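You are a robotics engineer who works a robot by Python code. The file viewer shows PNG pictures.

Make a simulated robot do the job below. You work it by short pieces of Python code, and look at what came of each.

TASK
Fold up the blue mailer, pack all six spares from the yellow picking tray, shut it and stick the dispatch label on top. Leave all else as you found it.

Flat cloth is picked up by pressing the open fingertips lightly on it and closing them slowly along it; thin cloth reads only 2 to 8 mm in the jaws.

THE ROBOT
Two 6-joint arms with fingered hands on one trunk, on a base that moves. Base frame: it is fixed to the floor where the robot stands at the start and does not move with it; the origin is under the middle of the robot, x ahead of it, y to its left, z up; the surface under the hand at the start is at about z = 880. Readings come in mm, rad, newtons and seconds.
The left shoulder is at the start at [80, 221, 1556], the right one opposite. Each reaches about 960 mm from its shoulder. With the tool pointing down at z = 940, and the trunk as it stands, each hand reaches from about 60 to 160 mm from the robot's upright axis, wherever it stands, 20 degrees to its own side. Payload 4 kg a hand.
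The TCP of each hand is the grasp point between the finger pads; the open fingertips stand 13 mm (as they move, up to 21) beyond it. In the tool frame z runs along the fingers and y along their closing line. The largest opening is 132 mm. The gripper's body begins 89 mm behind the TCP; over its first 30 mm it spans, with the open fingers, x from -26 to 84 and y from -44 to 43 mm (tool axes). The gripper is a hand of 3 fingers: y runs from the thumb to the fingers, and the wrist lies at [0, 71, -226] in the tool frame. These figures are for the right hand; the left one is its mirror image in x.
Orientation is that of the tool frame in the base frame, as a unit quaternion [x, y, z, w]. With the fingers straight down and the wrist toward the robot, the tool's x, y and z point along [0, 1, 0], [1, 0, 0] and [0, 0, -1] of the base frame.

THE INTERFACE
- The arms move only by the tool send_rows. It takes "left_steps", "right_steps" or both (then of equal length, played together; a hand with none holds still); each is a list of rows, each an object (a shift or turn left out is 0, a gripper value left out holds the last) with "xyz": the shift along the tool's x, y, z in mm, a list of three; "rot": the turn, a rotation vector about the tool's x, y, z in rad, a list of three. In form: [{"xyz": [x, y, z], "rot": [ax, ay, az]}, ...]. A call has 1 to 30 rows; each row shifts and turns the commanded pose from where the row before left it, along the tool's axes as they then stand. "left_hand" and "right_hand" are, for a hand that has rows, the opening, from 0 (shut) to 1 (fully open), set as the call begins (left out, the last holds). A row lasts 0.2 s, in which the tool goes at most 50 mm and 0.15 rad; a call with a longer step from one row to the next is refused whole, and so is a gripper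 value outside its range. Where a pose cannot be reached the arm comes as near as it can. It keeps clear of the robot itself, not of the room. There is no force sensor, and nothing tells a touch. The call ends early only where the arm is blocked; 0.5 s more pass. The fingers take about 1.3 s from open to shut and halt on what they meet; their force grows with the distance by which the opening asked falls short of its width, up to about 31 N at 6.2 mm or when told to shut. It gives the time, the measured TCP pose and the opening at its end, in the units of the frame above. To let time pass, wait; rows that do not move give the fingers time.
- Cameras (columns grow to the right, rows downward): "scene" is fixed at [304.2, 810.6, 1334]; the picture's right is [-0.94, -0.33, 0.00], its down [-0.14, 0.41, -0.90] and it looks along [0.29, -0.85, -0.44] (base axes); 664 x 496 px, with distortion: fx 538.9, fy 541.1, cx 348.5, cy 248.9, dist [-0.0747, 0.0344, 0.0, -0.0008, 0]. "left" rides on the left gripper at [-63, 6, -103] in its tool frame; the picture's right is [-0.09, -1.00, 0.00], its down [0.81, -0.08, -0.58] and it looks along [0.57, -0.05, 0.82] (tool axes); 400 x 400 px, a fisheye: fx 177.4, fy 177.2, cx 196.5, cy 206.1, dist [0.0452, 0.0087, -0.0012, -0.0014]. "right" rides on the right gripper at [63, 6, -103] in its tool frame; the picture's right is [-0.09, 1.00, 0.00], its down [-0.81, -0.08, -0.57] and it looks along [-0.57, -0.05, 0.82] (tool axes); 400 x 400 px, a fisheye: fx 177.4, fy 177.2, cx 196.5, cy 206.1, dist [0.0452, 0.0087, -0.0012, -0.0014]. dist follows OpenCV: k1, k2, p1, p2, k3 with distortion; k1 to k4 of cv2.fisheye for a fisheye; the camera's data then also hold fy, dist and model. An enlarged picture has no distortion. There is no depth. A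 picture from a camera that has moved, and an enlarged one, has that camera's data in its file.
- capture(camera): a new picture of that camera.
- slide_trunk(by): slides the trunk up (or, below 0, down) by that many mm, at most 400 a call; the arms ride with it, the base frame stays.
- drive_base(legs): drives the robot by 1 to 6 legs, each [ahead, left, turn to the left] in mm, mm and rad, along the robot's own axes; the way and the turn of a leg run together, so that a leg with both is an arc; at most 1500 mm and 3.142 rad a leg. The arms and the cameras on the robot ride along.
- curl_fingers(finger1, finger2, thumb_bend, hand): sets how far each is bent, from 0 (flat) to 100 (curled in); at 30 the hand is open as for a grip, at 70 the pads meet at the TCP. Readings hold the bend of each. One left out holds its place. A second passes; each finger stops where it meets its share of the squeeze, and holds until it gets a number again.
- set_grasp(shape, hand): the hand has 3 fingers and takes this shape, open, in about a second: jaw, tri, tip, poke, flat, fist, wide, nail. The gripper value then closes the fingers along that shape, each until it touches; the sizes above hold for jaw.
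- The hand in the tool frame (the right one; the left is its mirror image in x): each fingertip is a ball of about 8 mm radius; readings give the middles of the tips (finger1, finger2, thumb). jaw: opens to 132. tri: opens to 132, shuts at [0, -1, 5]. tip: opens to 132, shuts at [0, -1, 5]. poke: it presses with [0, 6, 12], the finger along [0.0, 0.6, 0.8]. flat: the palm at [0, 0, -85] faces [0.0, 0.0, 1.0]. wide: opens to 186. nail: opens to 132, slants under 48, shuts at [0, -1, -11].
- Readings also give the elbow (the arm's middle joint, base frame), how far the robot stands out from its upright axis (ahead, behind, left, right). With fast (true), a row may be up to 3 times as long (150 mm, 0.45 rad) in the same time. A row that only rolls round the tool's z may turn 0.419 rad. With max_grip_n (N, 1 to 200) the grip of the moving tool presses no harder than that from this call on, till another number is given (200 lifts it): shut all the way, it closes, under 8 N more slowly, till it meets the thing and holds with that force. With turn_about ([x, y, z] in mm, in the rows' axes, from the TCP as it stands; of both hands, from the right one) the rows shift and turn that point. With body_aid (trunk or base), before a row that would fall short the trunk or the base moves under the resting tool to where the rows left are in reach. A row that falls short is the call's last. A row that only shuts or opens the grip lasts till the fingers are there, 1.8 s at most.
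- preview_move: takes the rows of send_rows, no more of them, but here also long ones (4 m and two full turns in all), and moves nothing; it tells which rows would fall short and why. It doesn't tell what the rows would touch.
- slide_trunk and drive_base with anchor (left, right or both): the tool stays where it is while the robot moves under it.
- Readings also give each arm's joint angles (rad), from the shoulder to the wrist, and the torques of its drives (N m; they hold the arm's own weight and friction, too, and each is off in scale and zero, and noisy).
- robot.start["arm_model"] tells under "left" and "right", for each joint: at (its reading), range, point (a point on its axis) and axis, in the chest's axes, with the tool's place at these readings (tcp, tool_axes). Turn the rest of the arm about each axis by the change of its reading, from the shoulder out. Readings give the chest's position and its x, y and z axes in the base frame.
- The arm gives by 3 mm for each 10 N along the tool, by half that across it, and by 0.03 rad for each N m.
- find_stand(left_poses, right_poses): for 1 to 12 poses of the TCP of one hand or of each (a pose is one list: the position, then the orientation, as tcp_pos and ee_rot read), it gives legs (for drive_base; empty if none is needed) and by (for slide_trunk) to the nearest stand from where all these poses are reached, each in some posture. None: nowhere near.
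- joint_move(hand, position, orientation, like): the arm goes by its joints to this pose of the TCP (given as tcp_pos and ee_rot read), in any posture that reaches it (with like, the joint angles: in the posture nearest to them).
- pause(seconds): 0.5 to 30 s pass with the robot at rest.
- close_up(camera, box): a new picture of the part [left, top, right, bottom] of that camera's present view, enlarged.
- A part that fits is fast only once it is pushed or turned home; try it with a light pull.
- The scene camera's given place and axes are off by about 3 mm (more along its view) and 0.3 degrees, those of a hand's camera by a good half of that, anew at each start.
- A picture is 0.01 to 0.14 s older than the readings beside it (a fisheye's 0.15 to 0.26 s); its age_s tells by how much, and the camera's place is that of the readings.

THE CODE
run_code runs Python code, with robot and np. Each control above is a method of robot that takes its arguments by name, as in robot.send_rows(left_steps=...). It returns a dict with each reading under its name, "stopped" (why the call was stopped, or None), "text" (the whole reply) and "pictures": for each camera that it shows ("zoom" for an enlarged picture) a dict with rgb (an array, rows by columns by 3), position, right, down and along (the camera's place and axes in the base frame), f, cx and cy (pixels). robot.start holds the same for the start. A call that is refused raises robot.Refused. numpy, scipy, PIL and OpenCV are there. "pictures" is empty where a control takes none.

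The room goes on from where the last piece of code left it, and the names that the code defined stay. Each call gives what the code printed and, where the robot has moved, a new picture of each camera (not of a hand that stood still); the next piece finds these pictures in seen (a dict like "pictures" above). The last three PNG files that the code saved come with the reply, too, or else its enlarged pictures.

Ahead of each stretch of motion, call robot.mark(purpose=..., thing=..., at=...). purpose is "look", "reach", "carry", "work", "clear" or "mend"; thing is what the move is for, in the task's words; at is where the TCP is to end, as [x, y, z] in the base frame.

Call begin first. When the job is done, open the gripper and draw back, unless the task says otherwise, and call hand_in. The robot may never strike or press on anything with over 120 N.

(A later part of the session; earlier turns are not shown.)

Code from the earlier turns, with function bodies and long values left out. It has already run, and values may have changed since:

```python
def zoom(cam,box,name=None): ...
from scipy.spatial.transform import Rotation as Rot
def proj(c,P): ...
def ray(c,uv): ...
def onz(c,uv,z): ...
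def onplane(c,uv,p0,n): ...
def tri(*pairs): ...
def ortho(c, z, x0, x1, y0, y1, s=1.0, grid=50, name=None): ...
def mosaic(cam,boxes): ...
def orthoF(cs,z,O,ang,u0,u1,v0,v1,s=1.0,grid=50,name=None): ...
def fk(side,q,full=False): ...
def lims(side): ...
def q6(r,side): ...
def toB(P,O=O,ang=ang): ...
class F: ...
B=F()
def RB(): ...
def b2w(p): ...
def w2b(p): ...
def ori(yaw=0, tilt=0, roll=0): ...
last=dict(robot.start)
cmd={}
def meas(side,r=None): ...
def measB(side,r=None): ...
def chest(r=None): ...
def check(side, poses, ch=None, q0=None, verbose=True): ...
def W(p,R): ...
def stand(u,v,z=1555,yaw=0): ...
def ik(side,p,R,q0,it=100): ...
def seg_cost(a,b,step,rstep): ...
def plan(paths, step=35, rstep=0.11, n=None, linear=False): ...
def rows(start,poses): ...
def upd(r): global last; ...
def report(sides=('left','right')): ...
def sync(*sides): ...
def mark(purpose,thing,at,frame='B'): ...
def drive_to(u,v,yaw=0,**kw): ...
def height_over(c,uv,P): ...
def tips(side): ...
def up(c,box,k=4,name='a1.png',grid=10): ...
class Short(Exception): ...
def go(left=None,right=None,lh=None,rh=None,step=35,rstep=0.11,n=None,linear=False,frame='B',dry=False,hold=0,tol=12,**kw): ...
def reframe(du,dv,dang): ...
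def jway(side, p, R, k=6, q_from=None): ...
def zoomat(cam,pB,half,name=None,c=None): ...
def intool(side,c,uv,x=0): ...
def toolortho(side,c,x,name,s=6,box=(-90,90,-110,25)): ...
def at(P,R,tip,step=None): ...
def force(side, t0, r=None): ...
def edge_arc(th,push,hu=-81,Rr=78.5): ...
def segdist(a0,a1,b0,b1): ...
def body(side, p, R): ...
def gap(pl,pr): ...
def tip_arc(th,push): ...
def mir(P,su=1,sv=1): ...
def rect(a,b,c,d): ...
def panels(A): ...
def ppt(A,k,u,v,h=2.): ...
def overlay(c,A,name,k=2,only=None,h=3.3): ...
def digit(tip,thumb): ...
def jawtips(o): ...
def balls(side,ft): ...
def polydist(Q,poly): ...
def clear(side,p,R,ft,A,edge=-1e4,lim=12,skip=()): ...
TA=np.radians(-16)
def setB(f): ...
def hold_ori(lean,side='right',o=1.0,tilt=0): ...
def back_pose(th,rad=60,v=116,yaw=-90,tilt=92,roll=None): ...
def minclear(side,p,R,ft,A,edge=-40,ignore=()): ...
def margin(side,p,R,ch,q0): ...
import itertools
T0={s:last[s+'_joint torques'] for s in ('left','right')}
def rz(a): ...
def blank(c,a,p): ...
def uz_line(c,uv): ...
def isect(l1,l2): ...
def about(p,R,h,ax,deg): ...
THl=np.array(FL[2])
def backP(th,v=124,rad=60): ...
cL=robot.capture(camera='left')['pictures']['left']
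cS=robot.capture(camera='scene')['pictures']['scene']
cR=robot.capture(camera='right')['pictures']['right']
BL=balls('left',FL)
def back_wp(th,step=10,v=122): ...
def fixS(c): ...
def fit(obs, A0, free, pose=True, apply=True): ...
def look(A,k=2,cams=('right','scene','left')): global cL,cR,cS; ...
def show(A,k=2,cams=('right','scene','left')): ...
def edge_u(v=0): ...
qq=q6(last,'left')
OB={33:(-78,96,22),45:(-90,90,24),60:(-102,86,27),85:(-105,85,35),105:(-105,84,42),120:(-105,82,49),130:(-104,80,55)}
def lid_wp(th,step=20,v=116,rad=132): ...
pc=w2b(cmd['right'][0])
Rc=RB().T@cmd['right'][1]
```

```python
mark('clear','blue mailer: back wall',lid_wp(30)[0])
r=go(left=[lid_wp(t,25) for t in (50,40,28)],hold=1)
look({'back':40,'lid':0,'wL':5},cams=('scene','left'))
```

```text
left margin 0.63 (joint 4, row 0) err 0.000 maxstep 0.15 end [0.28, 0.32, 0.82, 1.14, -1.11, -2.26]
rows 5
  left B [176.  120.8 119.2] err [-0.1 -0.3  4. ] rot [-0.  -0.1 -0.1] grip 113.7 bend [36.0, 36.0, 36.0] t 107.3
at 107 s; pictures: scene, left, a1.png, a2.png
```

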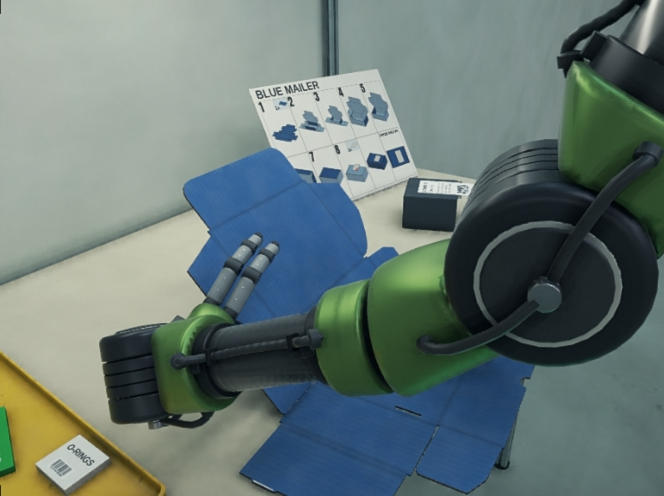

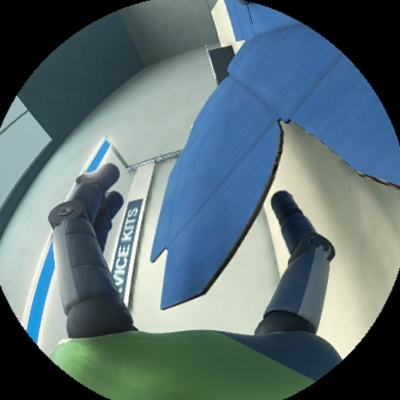

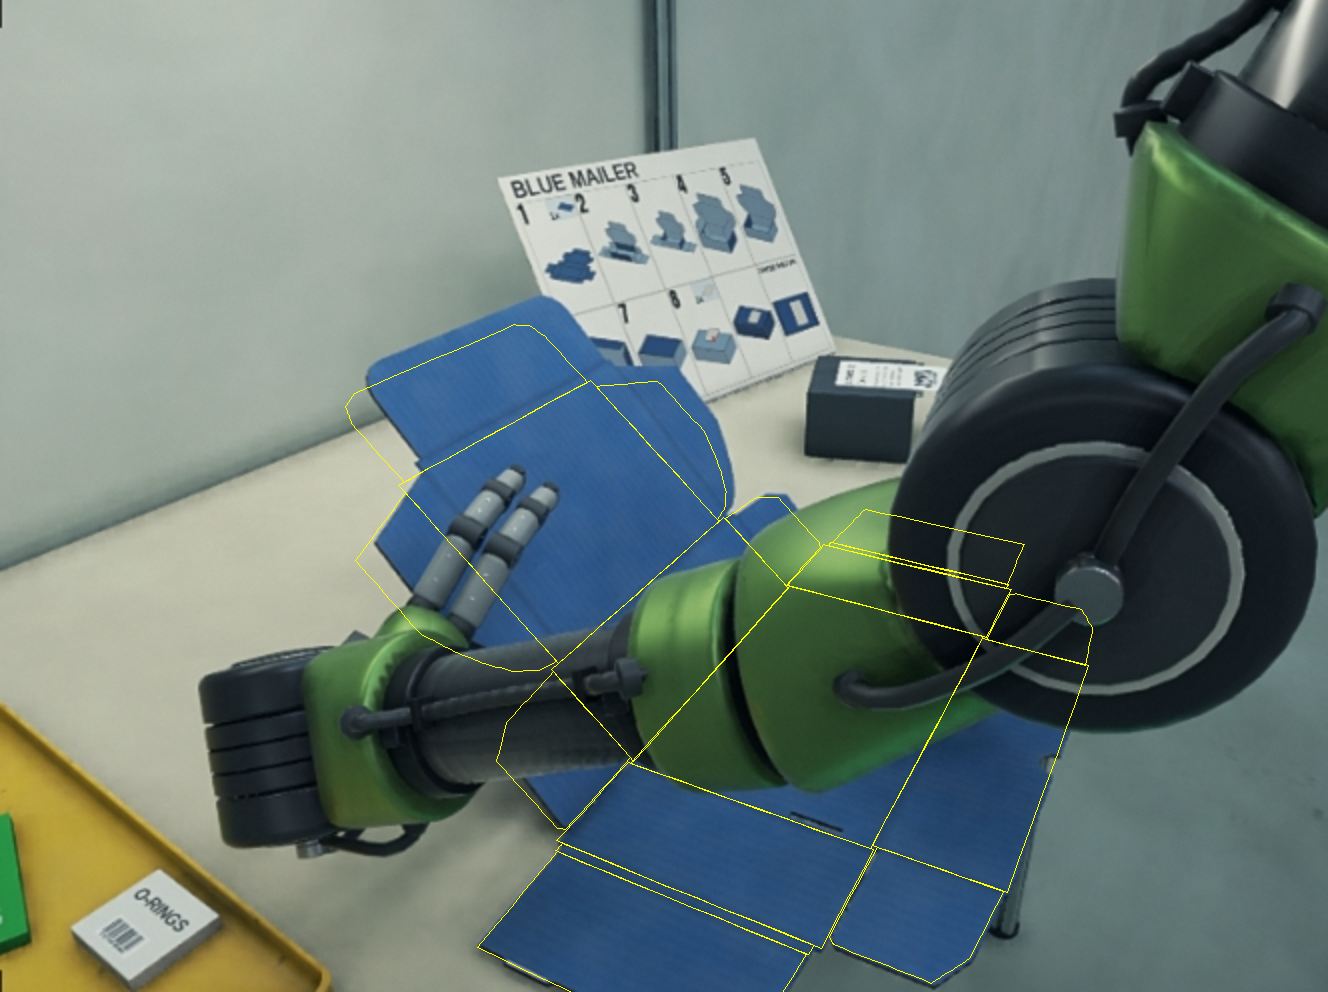

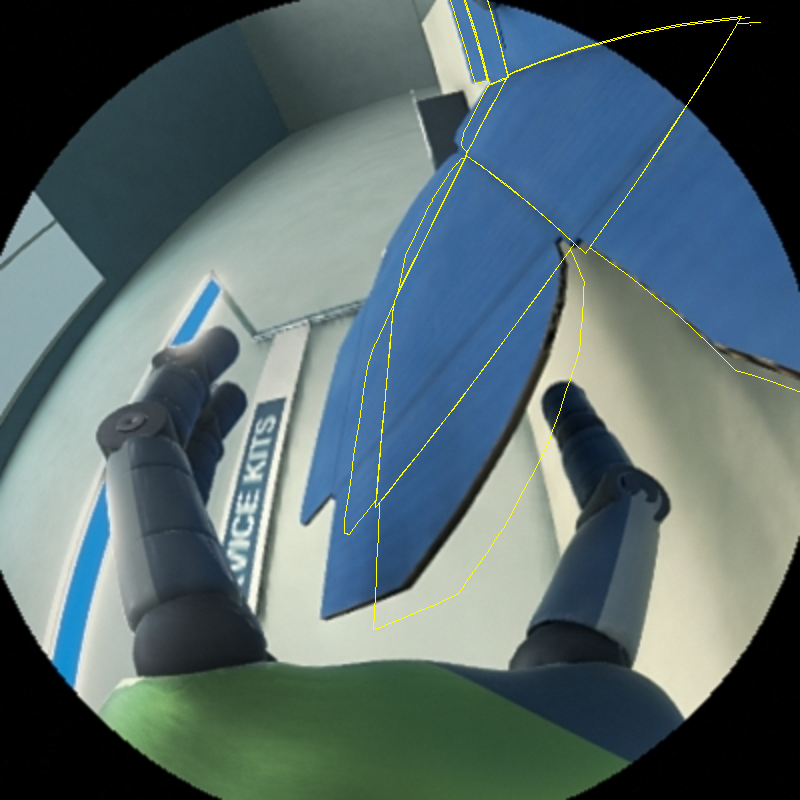

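```python
F1=jawtips(1);TH1=np.array(F1[2]);BL1=balls('left',F1)
qq=q6(last,'left')
RAD={44:150,60:165,80:180,100:180,120:175,140:165,160:150,172:140}
for th,rad in RAD.items():
    res=[]
    for yw,tl,rl in itertools.product((-80,-90,-100,-110),(55,70,85,100,110),(-10,5,20)):
        p,R=at(backP(th,128,rad),ori(yw,tl,rl),TH1)
        c=minclear('left',p,R,BL1,{'back':th},-26,ignore=('th2',))
        if c<-6: continue
        m,q=margin('left',p,R,chest(),qq)
        if m>0.15: res.append((min(round(c),3),round(float(m),2),yw,tl,rl))
    res.sort(reverse=True);print(th,res[:9])
print([round(edge_u(v)) for v in (-290,-215,-126,0,126,290)])
```

```text
44 [(1, 0.66, -80, 55, 20), (-1, 0.63, -90, 55, 20), (-2, 0.74, -80, 70, 20), (-2, 0.59, -100, 55, 20), (-2, 0.43, -80, 55, 5), (-4, 0.66, -90, 70, 20), (-4, 0.55, -110, 55, 20), (-4, 0.41, -90, 55, 5), (-5, 0.52, -80, 70, 5)]
60 [(-2, 0.53, -80, 55, 20), (-3, 0.32, -100, 100, 5), (-4, 0.63, -80, 70, 20), (-4, 0.5, -90, 55, 20), (-4, 0.27, -110, 85, 5), (-5, 0.4, -100, 100, 20), (-5, 0.3, -90, 110, 5), (-5, 0.22, -100, 85, -10), (-5, 0.16, -110, 70, -10)]
80 [(3, 0.18, -110, 100, 20), (3, 0.16, -110, 110, 20), (2, 0.24, -100, 110, 20), (2, 0.18, -100, 110, 5), (1, 0.18, -100, 100, 5), (0, 0.22, -110, 85, 20), (-1, 0.27, -100, 100, 20), (-2, 0.17, -100, 85, 5), (-3, 0.21, -90, 110, -10)]
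100 [(3, 0.16, -110, 85, 20), (2, 0.21, -100, 100, 20), (2, 0.21, -110, 70, 20), (2, 0.17, -100, 110, 20), (0, 0.27, -100, 85, 20), (0, 0.15, -90, 70, 5), (-1, 0.25, -110, 55, 20), (-1, 0.21, -90, 85, 5), (-2, 0.3, -100, 70, 20)]
120 [(3, 0.35, -100, 70, 20), (3, 0.3, -80, 70, 5), (3, 0.28, -100, 85, 20), (3, 0.25, -110, 70, 20), (3, 0.22, -90, 85, 5), (3, 0.2, -90, 70, 5), (3, 0.2, -100, 100, 20), (3, 0.18, -80, 55, 5), (3, 0.17, -80, 85, -10)]
140 [(3, 0.48, -90, 85, 20), (3, 0.47, -100, 70, 20), (3, 0.46, -90, 70, 20), (3, 0.43, -80, 85, 5), (3, 0.43, -80, 70, 5), (3, 0.43, -110, 55, 20), (3, 0.41, -80, 70, 20), (3, 0.39, -100, 55, 20), (3, 0.35, -90, 55, 20)]
160 [(3, 0.69, -80, 85, 20), (3, 0.6, -90, 70, 20), (3, 0.6, -100, 70, 20), (3, 0.57, -80, 70, 5), (3, 0.57, -90, 85, 20), (3, 0.55, -80, 70, 20), (3, 0.54, -110, 55, 20), (3, 0.53, -80, 85, 5), (3, 0.51, -100, 55, 20)]
172 [(3, 0.72, -80, 85, 20), (3, 0.7, -90, 70, 20), (3, 0.67, -100, 70, 20), (3, 0.65, -80, 70, 5), (3, 0.64, -80, 70, 20), (3, 0.64, -110, 55, 20), (3, 0.63, -90, 85, 20), (3, 0.6, -100, 55, 20), (3, 0.59, -80, 85, 5)]
[-62, -53, -42, -26, -11, 10]
at 107 s; pictures: none, as the robot has not moved
```

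```python
DB={30:(-80,98,21,138),44:(-86,100,20,145),60:(-98,102,18,155),80:(-102,98,20,165),100:(-102,90,20,168),120:(-98,80,20,168),140:(-94,74,18,160),160:(-90,70,16,148),175:(-88,68,15,138)}
def deep_wp(th,step=22,v=130):
    k=sorted(DB);o=[np.interp(th,k,[DB[i][j] for i in k]) for j in range(4)]
    return at(backP(th,v,o[3]),ori(*o[:3]),TH1,step)
F4=jawtips(.38);TH4=np.array(F4[2]);Rs=hold_ori(42,o=.38)
hs=at([25,-281,10],Rs,TH4)
print(hs[0]+np.array(F4)@Rs.T)
for th in range(44,176,10):
    print(th,clear('left',*deep_wp(th)[:2],F1,{'back':th-3,'lid':7},-26,lim=8),'|',clear('right',*hs,F4,{'back':th-3,'lid':7},-60,lim=20,skip=('iR','sR','oR')))
pr,Rr=measB('right')
wr=[(pr+[0,-3,18],Rr,15),(pr+[0,-60,32],Rr),at([25,-270,32],Rs,TH4),at([25,-281,20],Rs,TH4,12)]
P=go(right=wr,dry=True)
check('left',[W(*deep_wp(t)[:2]) for t in range(36,176,8)])
```

```text
[[  25.  -212.7   10. ]
 [  42.6 -216.9   25.8]
 [  25.  -281.    10. ]]
44 th1-wL:-10 th0-wL:-8 th2-wL:-7 | f12-table:1 th2-table:2 f11-table:15 th1-table:16 f22-table:17
54 th0-wL:-9 th1-wL:-9 th2-wL:-3 | f12-table:1 th2-table:2 f11-table:15 th1-table:16 f22-table:17
64 th0-wL:-2 th1-wL:-2 th2-wL:0 | f12-table:1 th2-table:2 f11-table:15 th1-table:16 f22-table:17
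74 th0-wL:1 th1-wL:1 th2-wL:2 | f12-table:1 th2-table:2 f11-table:15 th1-table:16 f22-table:17
84 th2-wL:2 th1-wL:3 th0-wL:4 | f12-table:1 th2-table:2 f11-table:15 th1-table:16 f22-table:17
94 th2-wL:2 th1-wL:3 th0-wL:5 | f12-table:1 th2-table:2 f11-table:15 th1-table:16 f22-table:17
104 th2-wL:2 th1-wL:4 th0-wL:7 | f12-table:1 th2-table:2 f11-table:15 th1-table:16 f22-table:17
114 th2-wL:2 th1-wL:5 | f12-table:1 th2-table:2 f11-table:15 th1-table:16 f22-table:17
124 th2-wL:2 th1-wL:7 | f12-table:1 th2-table:2 f21-beR:11 f22-beR:11 f11-table:15 th1-table:16
134 th2-wL:2 | flange-wR:-2 f21-beR:1 f22-beR:1 f12-table:1 th2-table:2 f11-table:15
144 th2-wL:1 | f21-beR:-6 f22-beR:-6 f12-table:1 th2-table:2 flange-wR:5 f11-beR:13
154 th2-wL:1 | f21-beR:0 f22-beR:0 f12-table:1 th2-table:2 f11-beR:3 f12-beR:4
164 th2-wL:0 | f12-beR:-2 f11-beR:-1 f12-table:1 th2-table:2 f22-beR:8 f21-beR:10
174 th2-wL:0 | f12-beR:-1 f12-table:1 th2-table:2 f11-beR:4 f22-beR:15 f11-table:15
right margin 0.55 (joint 4, row 1) err 0.000 maxstep 0.15 end [-0.06, -0.24, 1.63, -0.81, -0.94, -0.86]
rows 10 every row is in reach
right fingertips at the last pose, as now bent (base frame): [[431.0, 23.0, 904.0], [447.0, 15.0, 919.0], [398.0, -123.0, 893.0]]
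left margin 0.25 (joint 4, row 8) err 0.000 maxstep 0.21 end [0.19, -0.42, 1.88, 0.53, -1.26, -1.78]
at 107 s; pictures: scene
```

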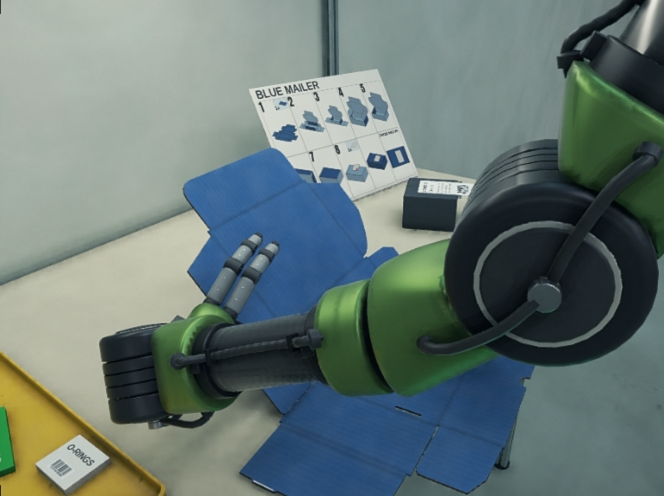

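```python
o=.25;F4=jawtips(o);TH4=np.array(F4[2]);Rs=rz(12)@hold_ori(40,o=o)
hs=at([5,-279,10],Rs,TH4)
print(hs[0]+np.array(F4)@Rs.T)
for th in (124,134,144,154,164,174): print(th,clear('right',*hs,F4,{'back':th-3,'lid':7},-60,lim=20,skip=('iR','sR','oR')))
wr=[(pr+[0,-3,20],Rr,15),(pr+[0,-60,34],Rr),at([5,-268,34],Rs,TH4),at([5,-279,21],Rs,TH4,12)]
mark('reach','blue mailer: hold it by the right side panel',hs[0])
r=go(right=wr[:1],tol=16)
r=go(right=wr[1:],rh=o)
sync('right');T0['right']=last['right_joint torques'];print(tips('right'),last['right_fingertips'])
```

```text
[[  -5.7 -228.6   10. ]
 [  13.  -230.3   24.9]
 [   5.  -279.    10. ]]
124 f12-table:1 th2-table:2 f11-table:15 th1-table:15 f22-table:16
134 f12-table:1 th2-table:2 f11-table:15 th1-table:15 f22-table:16
144 f12-table:1 th2-table:2 f11-table:15 th1-table:15 f22-table:16
154 f12-table:1 th2-table:2 f11-table:15 th1-table:15 f22-table:16
164 f12-table:1 th2-table:2 f11-table:15 th1-table:15 f22-table:16
174 f12-table:1 th2-table:2 f11-table:15 th1-table:15 f22-table:16
right margin 0.55 (joint 4, row 1) err 0.000 maxstep 0.05 end [-0.83, -0.1, 1.46, -1.0, -1.46, -0.31]
rows 2
  right B [ 19.6 -23.4  35.9] err [-1.9 -0.6 -1.6] rot [ 0.1 -0.1  0. ] grip 131.8 bend [31.0, 30.0, 30.0] t 108.4
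right margin 0.60 (joint 4, row 0) err 0.000 maxstep 0.20 end [0.1, -0.3, 1.71, -0.59, -0.77, -1.24]
rows 8
  right B [   0.5 -255.5   25. ] err [-1.  -0.9 -3.2] rot [-0.1 -0.3  0. ] grip 33.2 bend [61.0, 61.0, 60.0] t 110.6
[[  -6.9 -231.2   16.9]
 [  11.7 -232.5   32.7]
 [   4.1 -278.5   18.7]] [[12.5, 23.0, 5.2], [-11.9, 23.5, 4.6], [-0.5, -23.8, 3.6]]
at 111 s; pictures: scene, right
```

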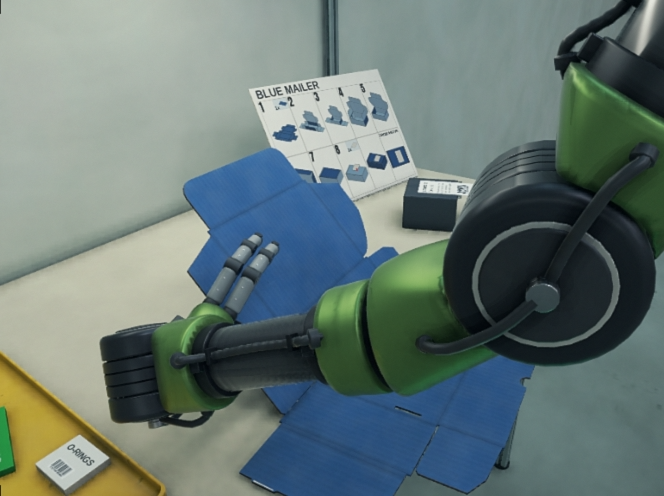

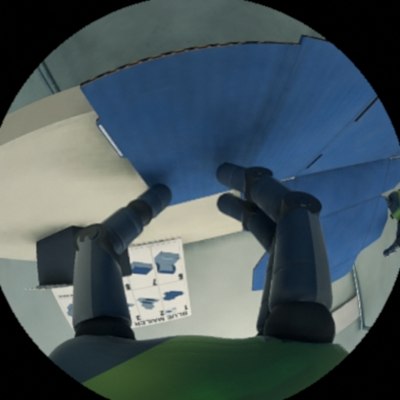

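```python
TH4=np.array(last['right_fingertips'][2]);Rs=Rot.from_euler('x',1.5,degrees=True).as_matrix()@Rs
mark('work','blue mailer: break the back crease',deep_wp(172)[0])
r=go(right=[at([4,-277,1.5],Rs,TH4,6)],tol=16,hold=1)
print(tips('right'),force('right',T0['right']))
sync('left');T0['left']=last['left_joint torques']
r=go(left=[deep_wp(t) for t in (36,44,60,80,100,120,135)],lh=1.0)
print(tips('left'),force('left',T0['left']),force('right',T0['right']))
look({'back':130,'lid':10})
```

```text
right margin 0.85 (joint 1, row 0) err 0.000 maxstep 0.02 end [0.12, -0.29, 1.64, -0.57, -0.72, -1.23]
rows 4
  right B [   2.9 -257.8   20. ] err [ 2.4 -3.6 11.5] rot [-1.3 -0.9 -0.2] grip 32.8 bend [60.0, 60.0, 60.0] t 112.1
[[  -4.5 -232.    12.7]
 [  14.2 -234.7   27.9]
 [   5.3 -280.2   13.8]] [-19.7  -7.6  43.8]
left margin 0.25 (joint 4, row 9) err 0.000 maxstep 0.18 end [0.29, -0.31, 2.0, 0.68, -1.56, -1.88]
rows 15
  left B [-52.  115.2 193.7] err [-0.6 -2.   0.8] rot [-0.1 -0.4  0.3] grip 131.2 bend [30.0, 30.0, 31.0] t 116.6
[[-87.7  93.1 256.5]
 [-65.2  92.2 264.2]
 [-26.9 127.7 123.7]] [0.2 6.4 5.2] [-17.5  -1.9  40.7]
at 117 s; pictures: scene, right, left, a1.png, a2.png, a3.png
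```

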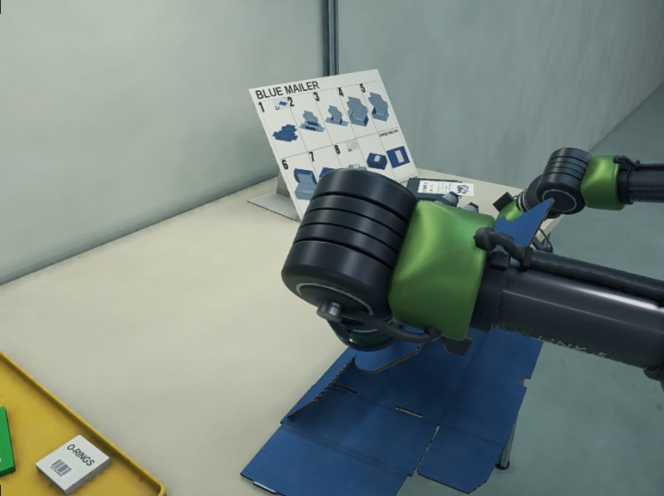

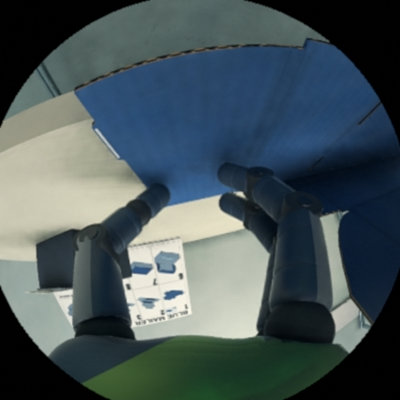

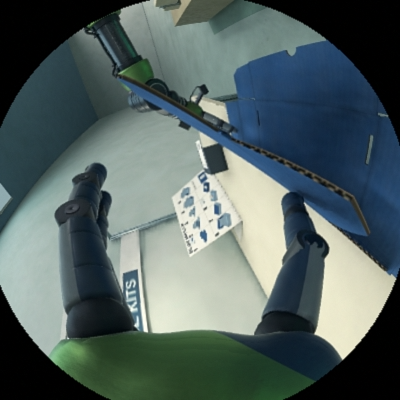

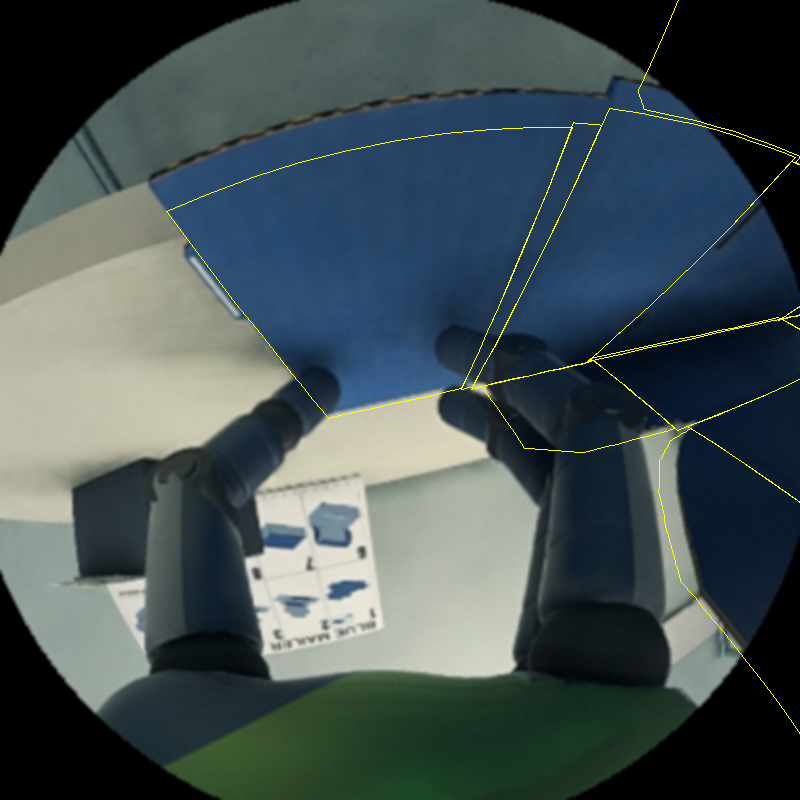

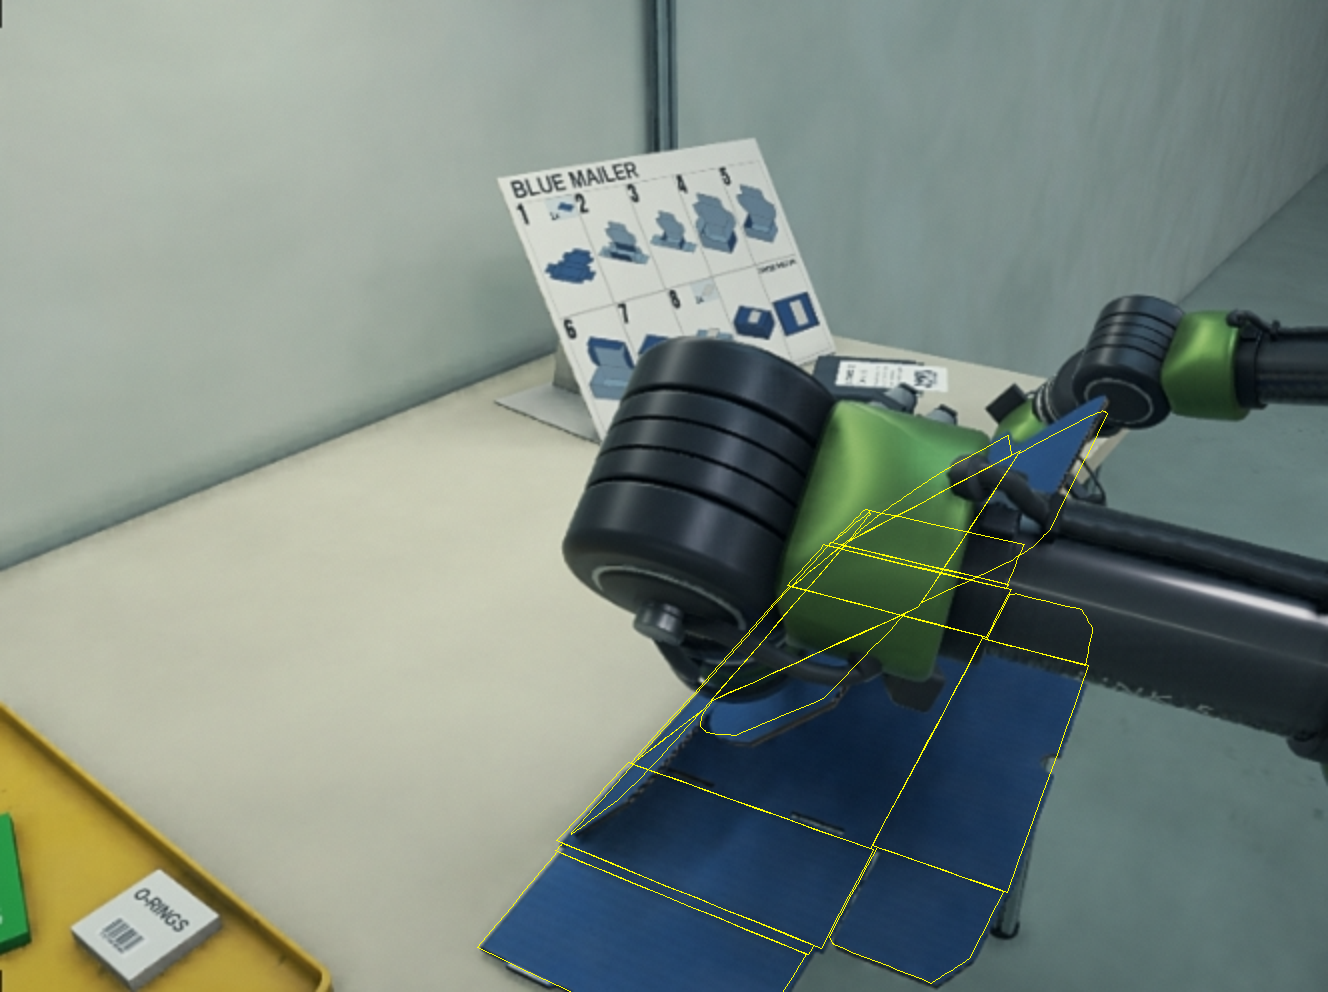

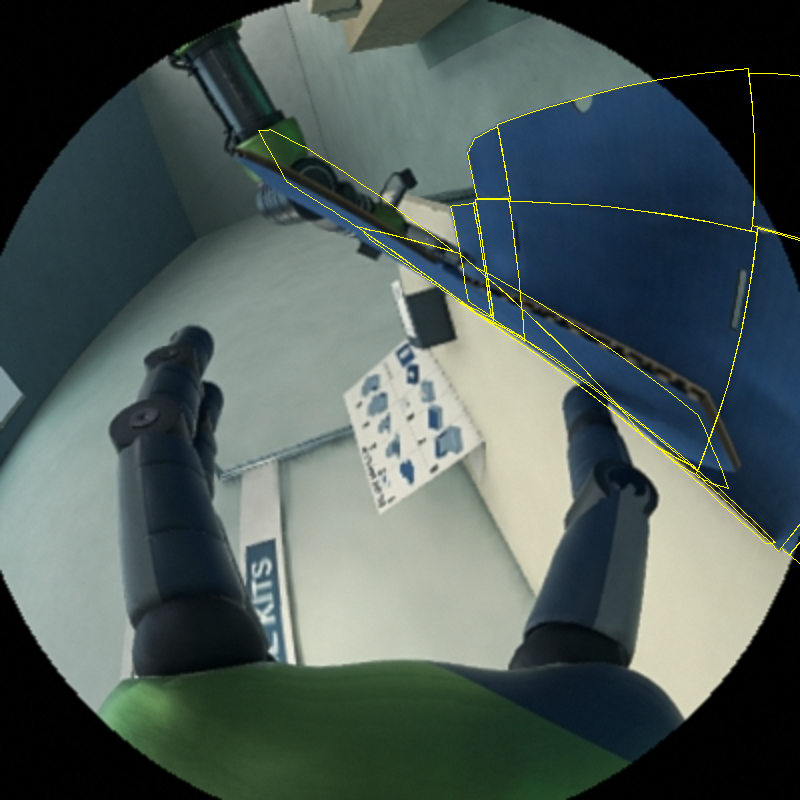

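```python
r=go(left=[deep_wp(t,16,v) for t,v in ((146,126),(158,121),(170,118))],hold=1)
print(tips('left'),force('left',T0['left']),force('right',T0['right']))
look({'back':165,'lid':10})
```

```text
left margin 0.49 (joint 4, row 0) err 0.000 maxstep 0.05 end [0.13, -0.42, 1.89, 0.52, -1.24, -1.73]
rows 8
  left B [-73.5  94.5 107.3] err [1.3 0.4 2.8] rot [ 0.9 -1.   0.2] grip 132.0 bend [30.0, 30.0, 30.0] t 118.9
[[-102.7   59.6  167.7]
 [ -79.9   61.1  174.5]
 [ -54.5  117.3   39.9]] [4.9 0.6 7.7] [-17.3  -1.5  41.9]
at 119 s; pictures: scene, left, a1.png, a2.png, a3.png
```

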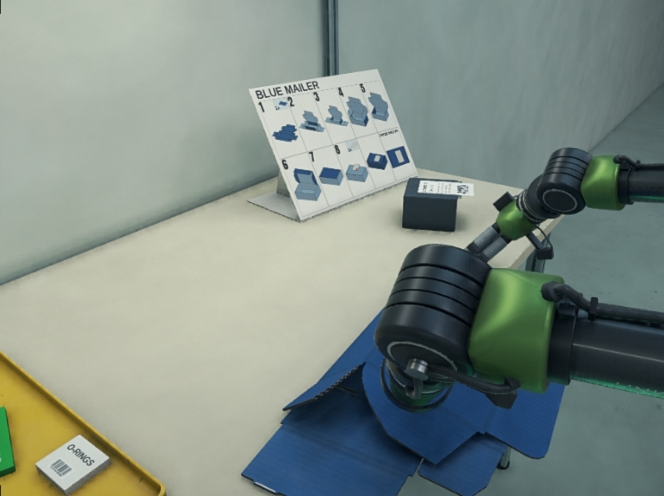

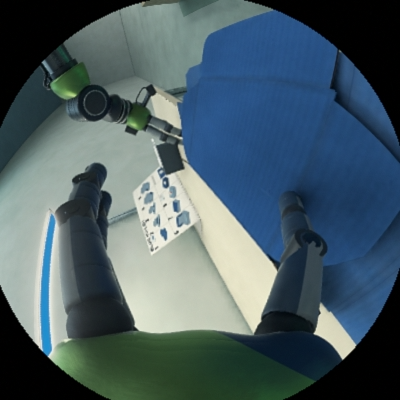

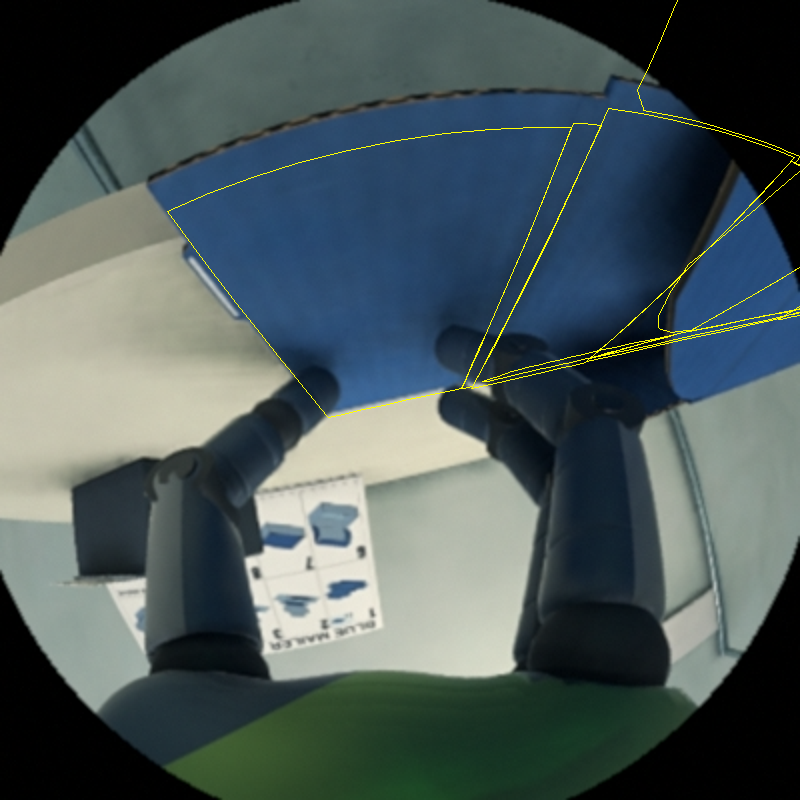

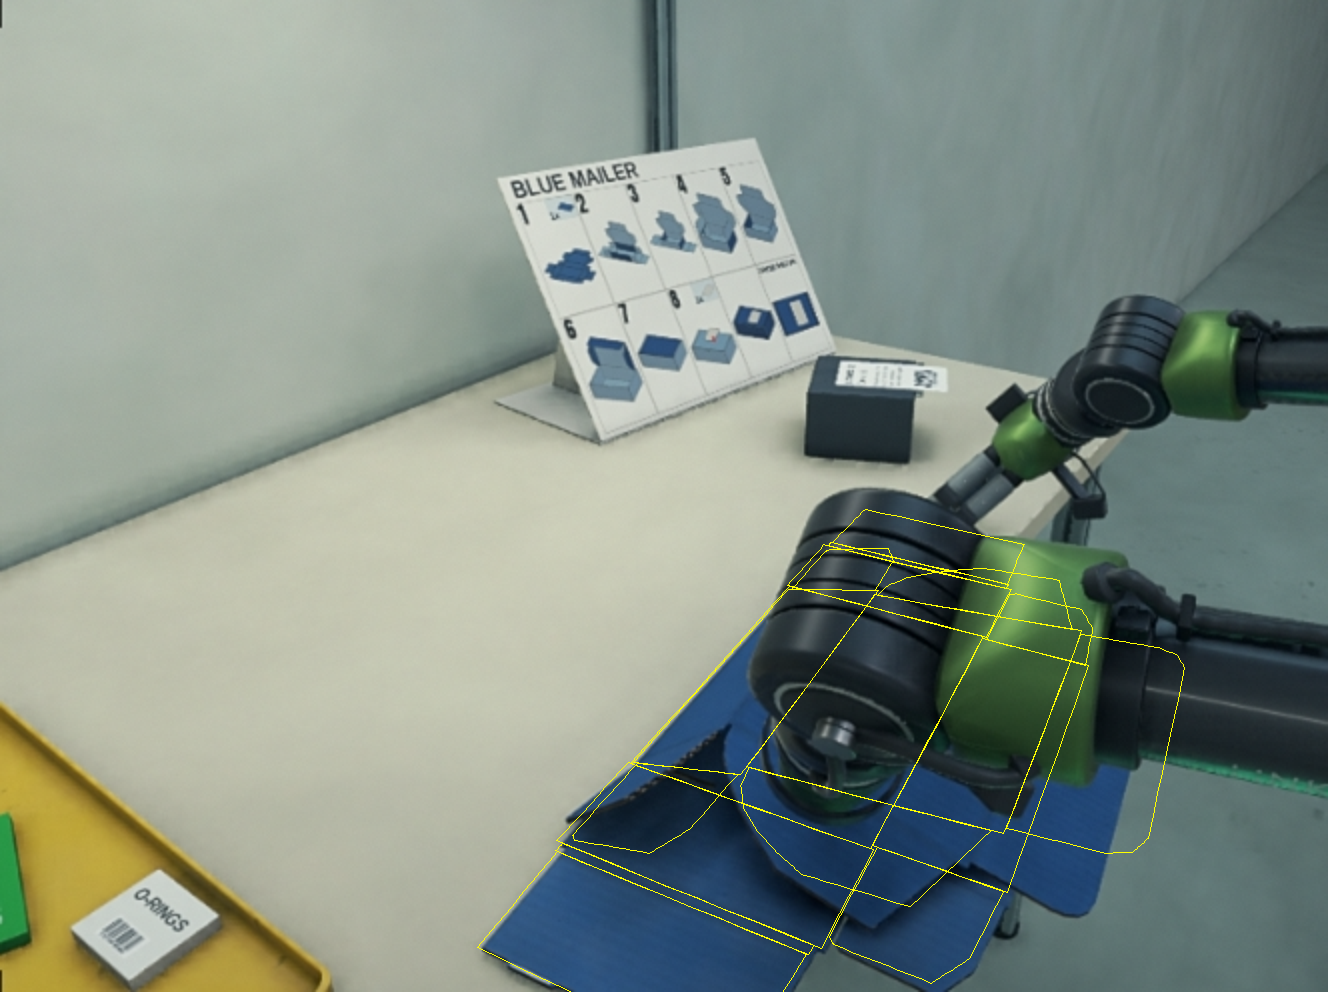

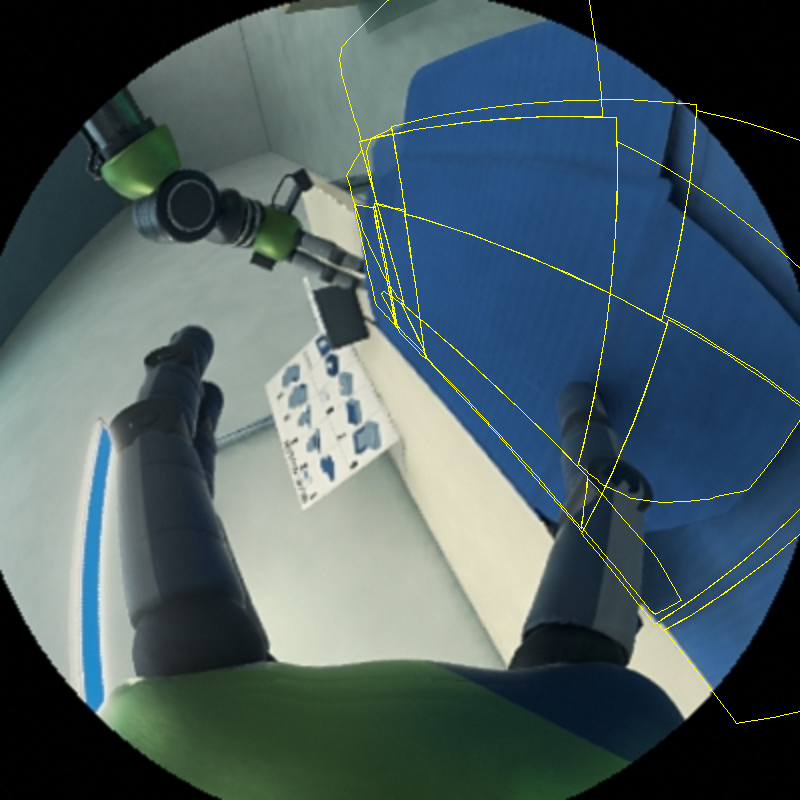

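```python
z1=zoom('scene',[265,340,400,440],'a1.png')
obs=[(cS,2,(566,821),'beL',88,201,0),(cS,2,(728,727),'lid',160,117,0),(cS,2,(877,927),'wL',287,186,0),(cS,2,(975,866),'lid',317,115,0),(cS,2,(1085,913),'flap',385,100,0),(cS,2,(480,951),'iL',75,290),(cL,2,(670,180),'lid',317,115,0),(cR,2,(688,403),'lid',160,-117,0)]
A=fit(obs,{'back':140,'lid':50},['back','lid','wL','flap','beL'],pose=False)
show(A,cams=('left','scene'));z1=zoom('scene',[265,340,400,440],'a3.png')
```

```text
pose [-0. -0.  0.] {'back': 144.6, 'lid': 51.8, 'wL': 2.4, 'flap': 0.3, 'beL': -5.8} res [1.3 0.5 0.9 4.6 1.4 2.  1.7 4.7]
at 120 s; pictures: a1.png, a2.png, a3.png
```

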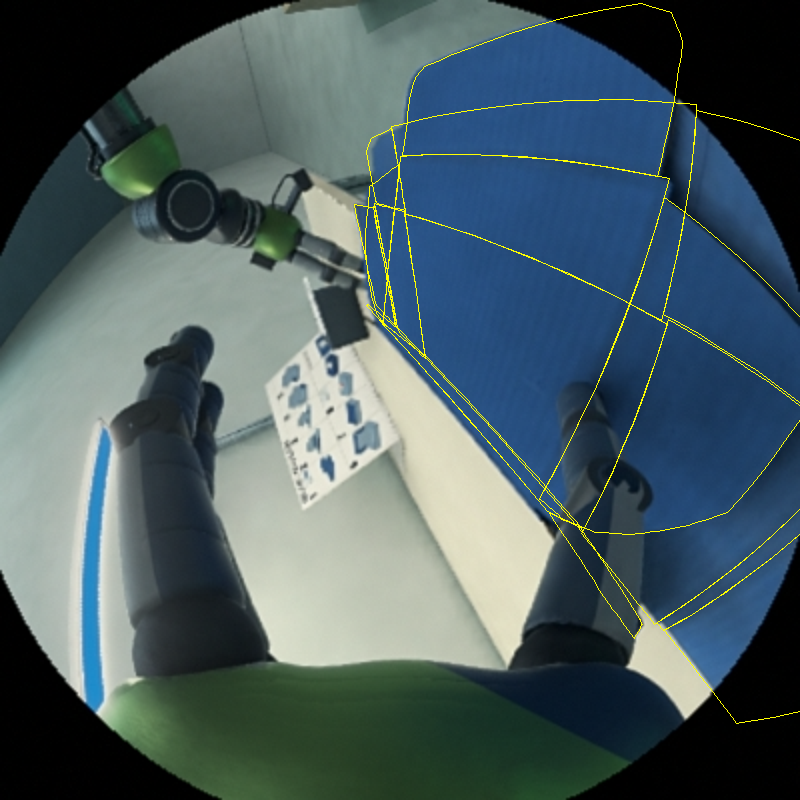

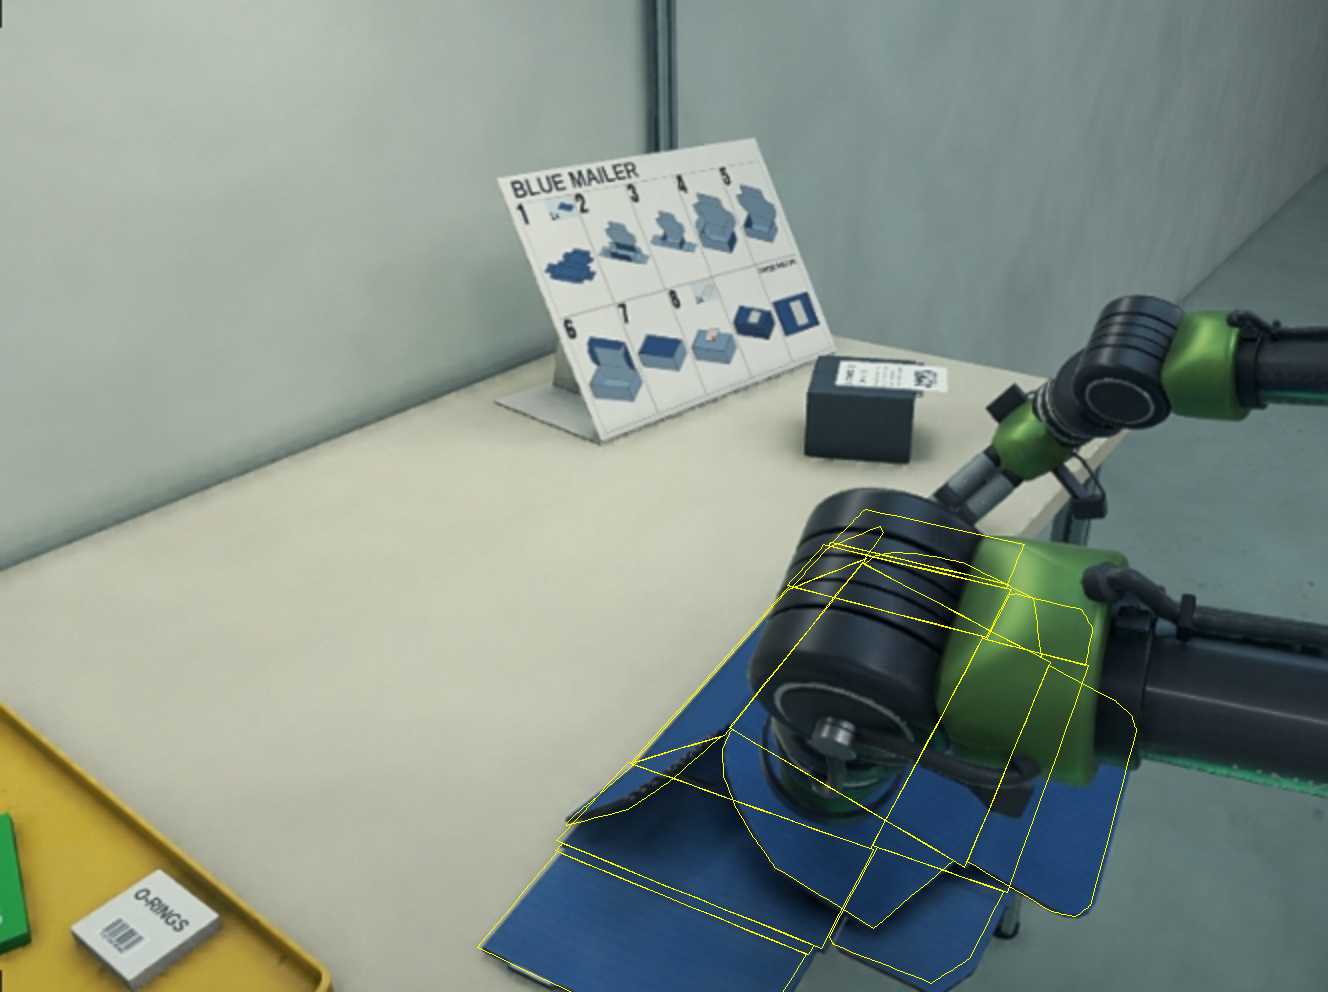

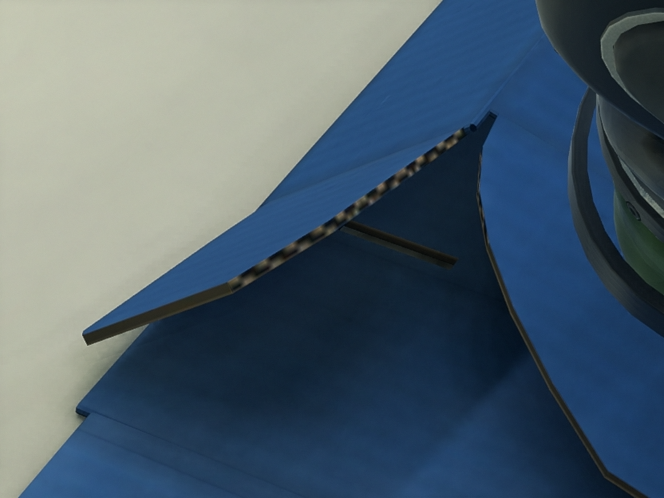

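```python
Rb=ori(-88,68,15)
r=go(left=[at([-20,113,47],Rb,TH1,14),at([10,110,52],Rb,TH1,14),at([28,108,50],Rb,TH1,10)],hold=1)
print(tips('left'),force('left',T0['left']),force('right',T0['right']))
look({'back':146,'lid':35},cams=('left','scene'))
```

```text
left margin 0.68 (joint 2, row 0) err 0.000 maxstep 0.04 end [0.08, -0.21, 1.78, 0.48, -1.31, -1.62]
rows 8
  left B [ 11.9  82.  117.3] err [ 1.4 -1.  -1.1] rot [ 0.1 -0.2  0.5] grip 131.2 bend [30.0, 30.0, 31.0] t 121.9
[[-15.2  46.7 178.4]
 [  7.7  48.6 184.7]
 [ 29.1 105.   49.5]] [-0.5 -0.6  3.8] [-14.8  -5.4  42.9]
at 122 s; pictures: scene, left, a1.png, a2.png
```

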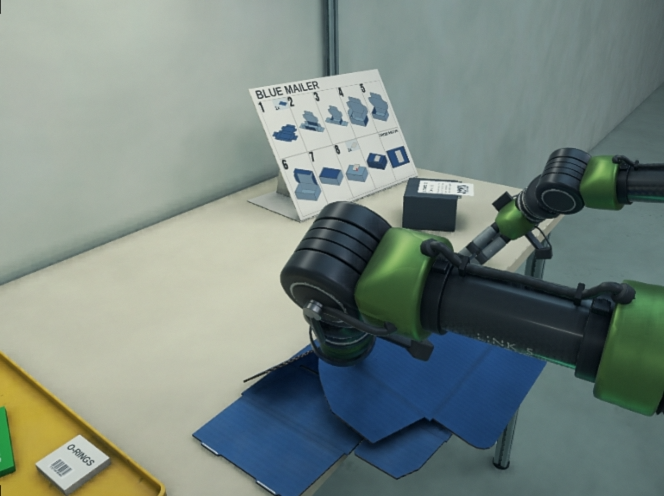

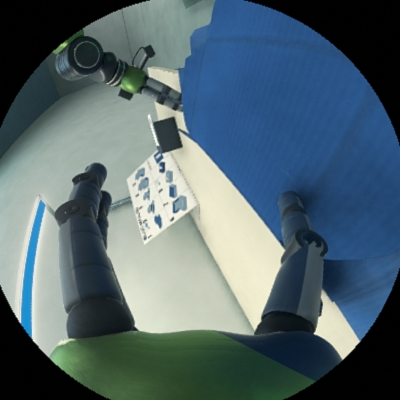

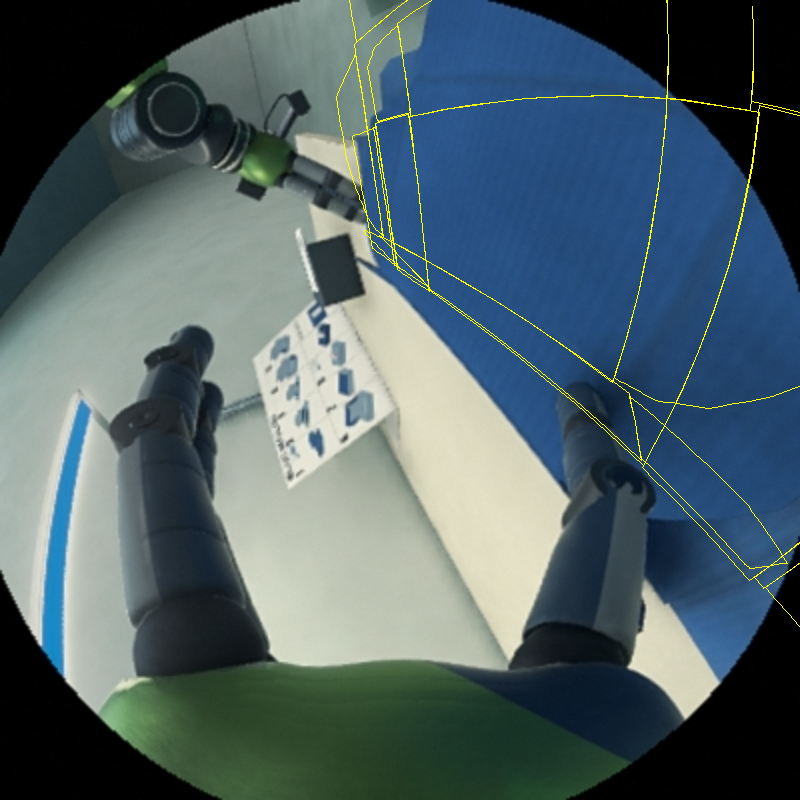

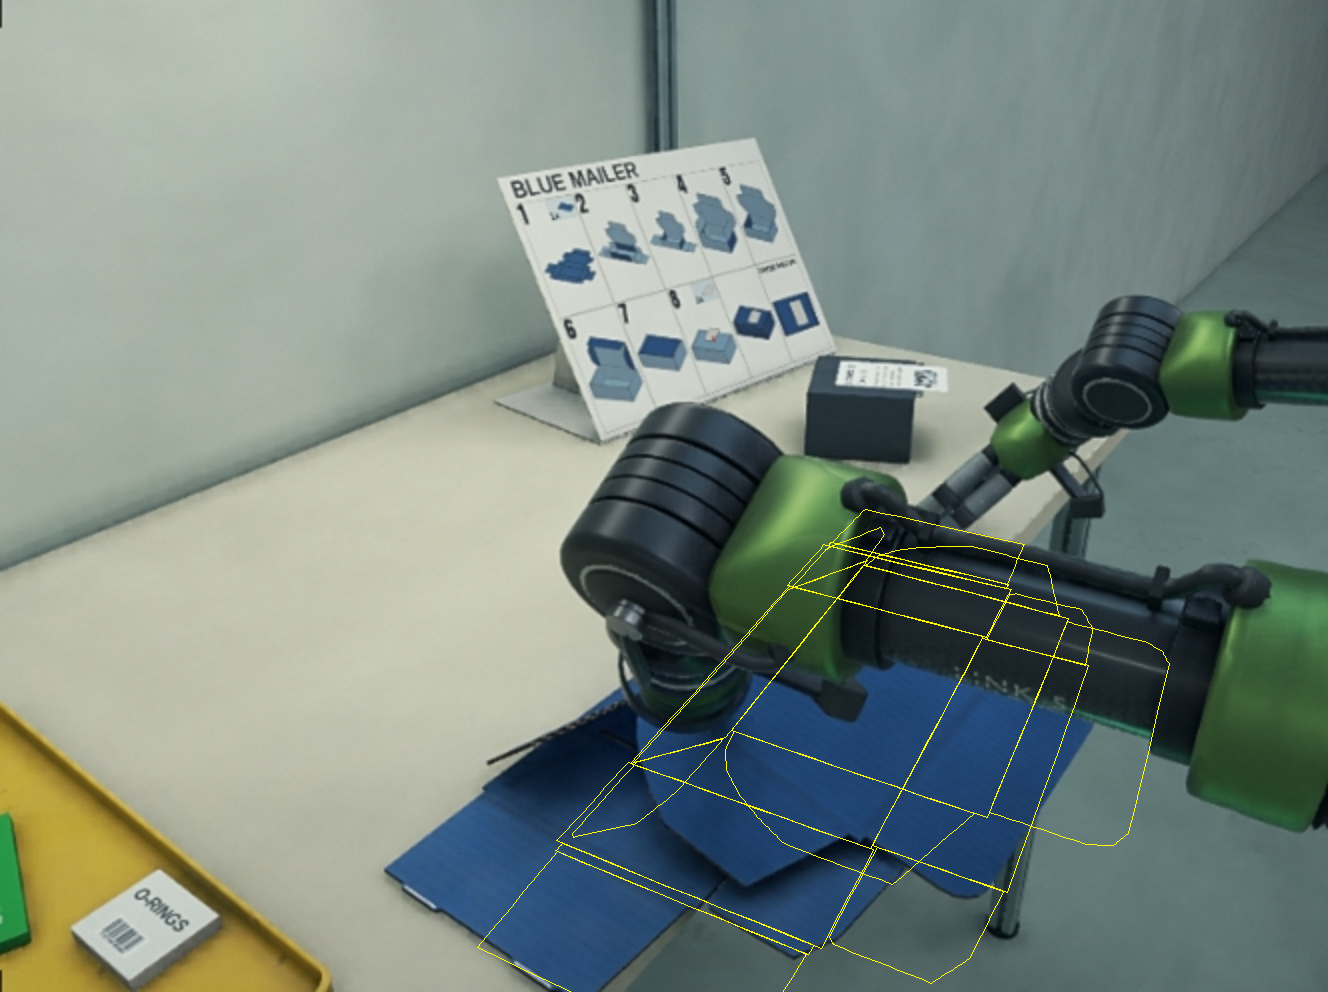

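```python
obs=[(cS,2,(386,871),'iL',75,290),(cS,2,(556,989),'iL',-75,290),(cS,2,(483,786),'oL',83,206),(cS,2,(488,764),'beL',88,201,0),(cS,2,(746,885),'wL',287,186,0),(cS,2,(866,838),'lid',317,115,0),(cS,2,(796,957),'feL',-141,201),(cS,2,(707,907),'feL',-88,201),(cS,2,(970,897),'flap',385,100,0),(cL,2,(650,518),'lid',160,117,0)]
A=fit(obs[:-1],{'back':145,'lid':50},['back','lid','beL'])
show(A);print([round(edge_u(v)) for v in (-290,-215,-126,0,126,290)],np.degrees(B.ang-TA));print(tips('left'),tips('right'))
```

```text
pose [37.7 -3.4 -8.9] {'back': 141.3, 'lid': 54.0, 'beL': -7.3} res [ 1.7 13.9  0.7  0.2  2.2  3.8  3.2  0.6  1.5]
[-55, -57, -60, -64, -68, -73] -1.8696465006411775
[[-60.1  41.3 178.4]
 [-37.8  46.7 184.7]
 [-25.3 105.8  49.5]] [[  -4.7 -230.5   14.6]
 [  14.1 -230.2   30. ]
 [  14.5 -279.2   14.8]]
at 122 s; pictures: a1.png, a2.png, a3.png
```

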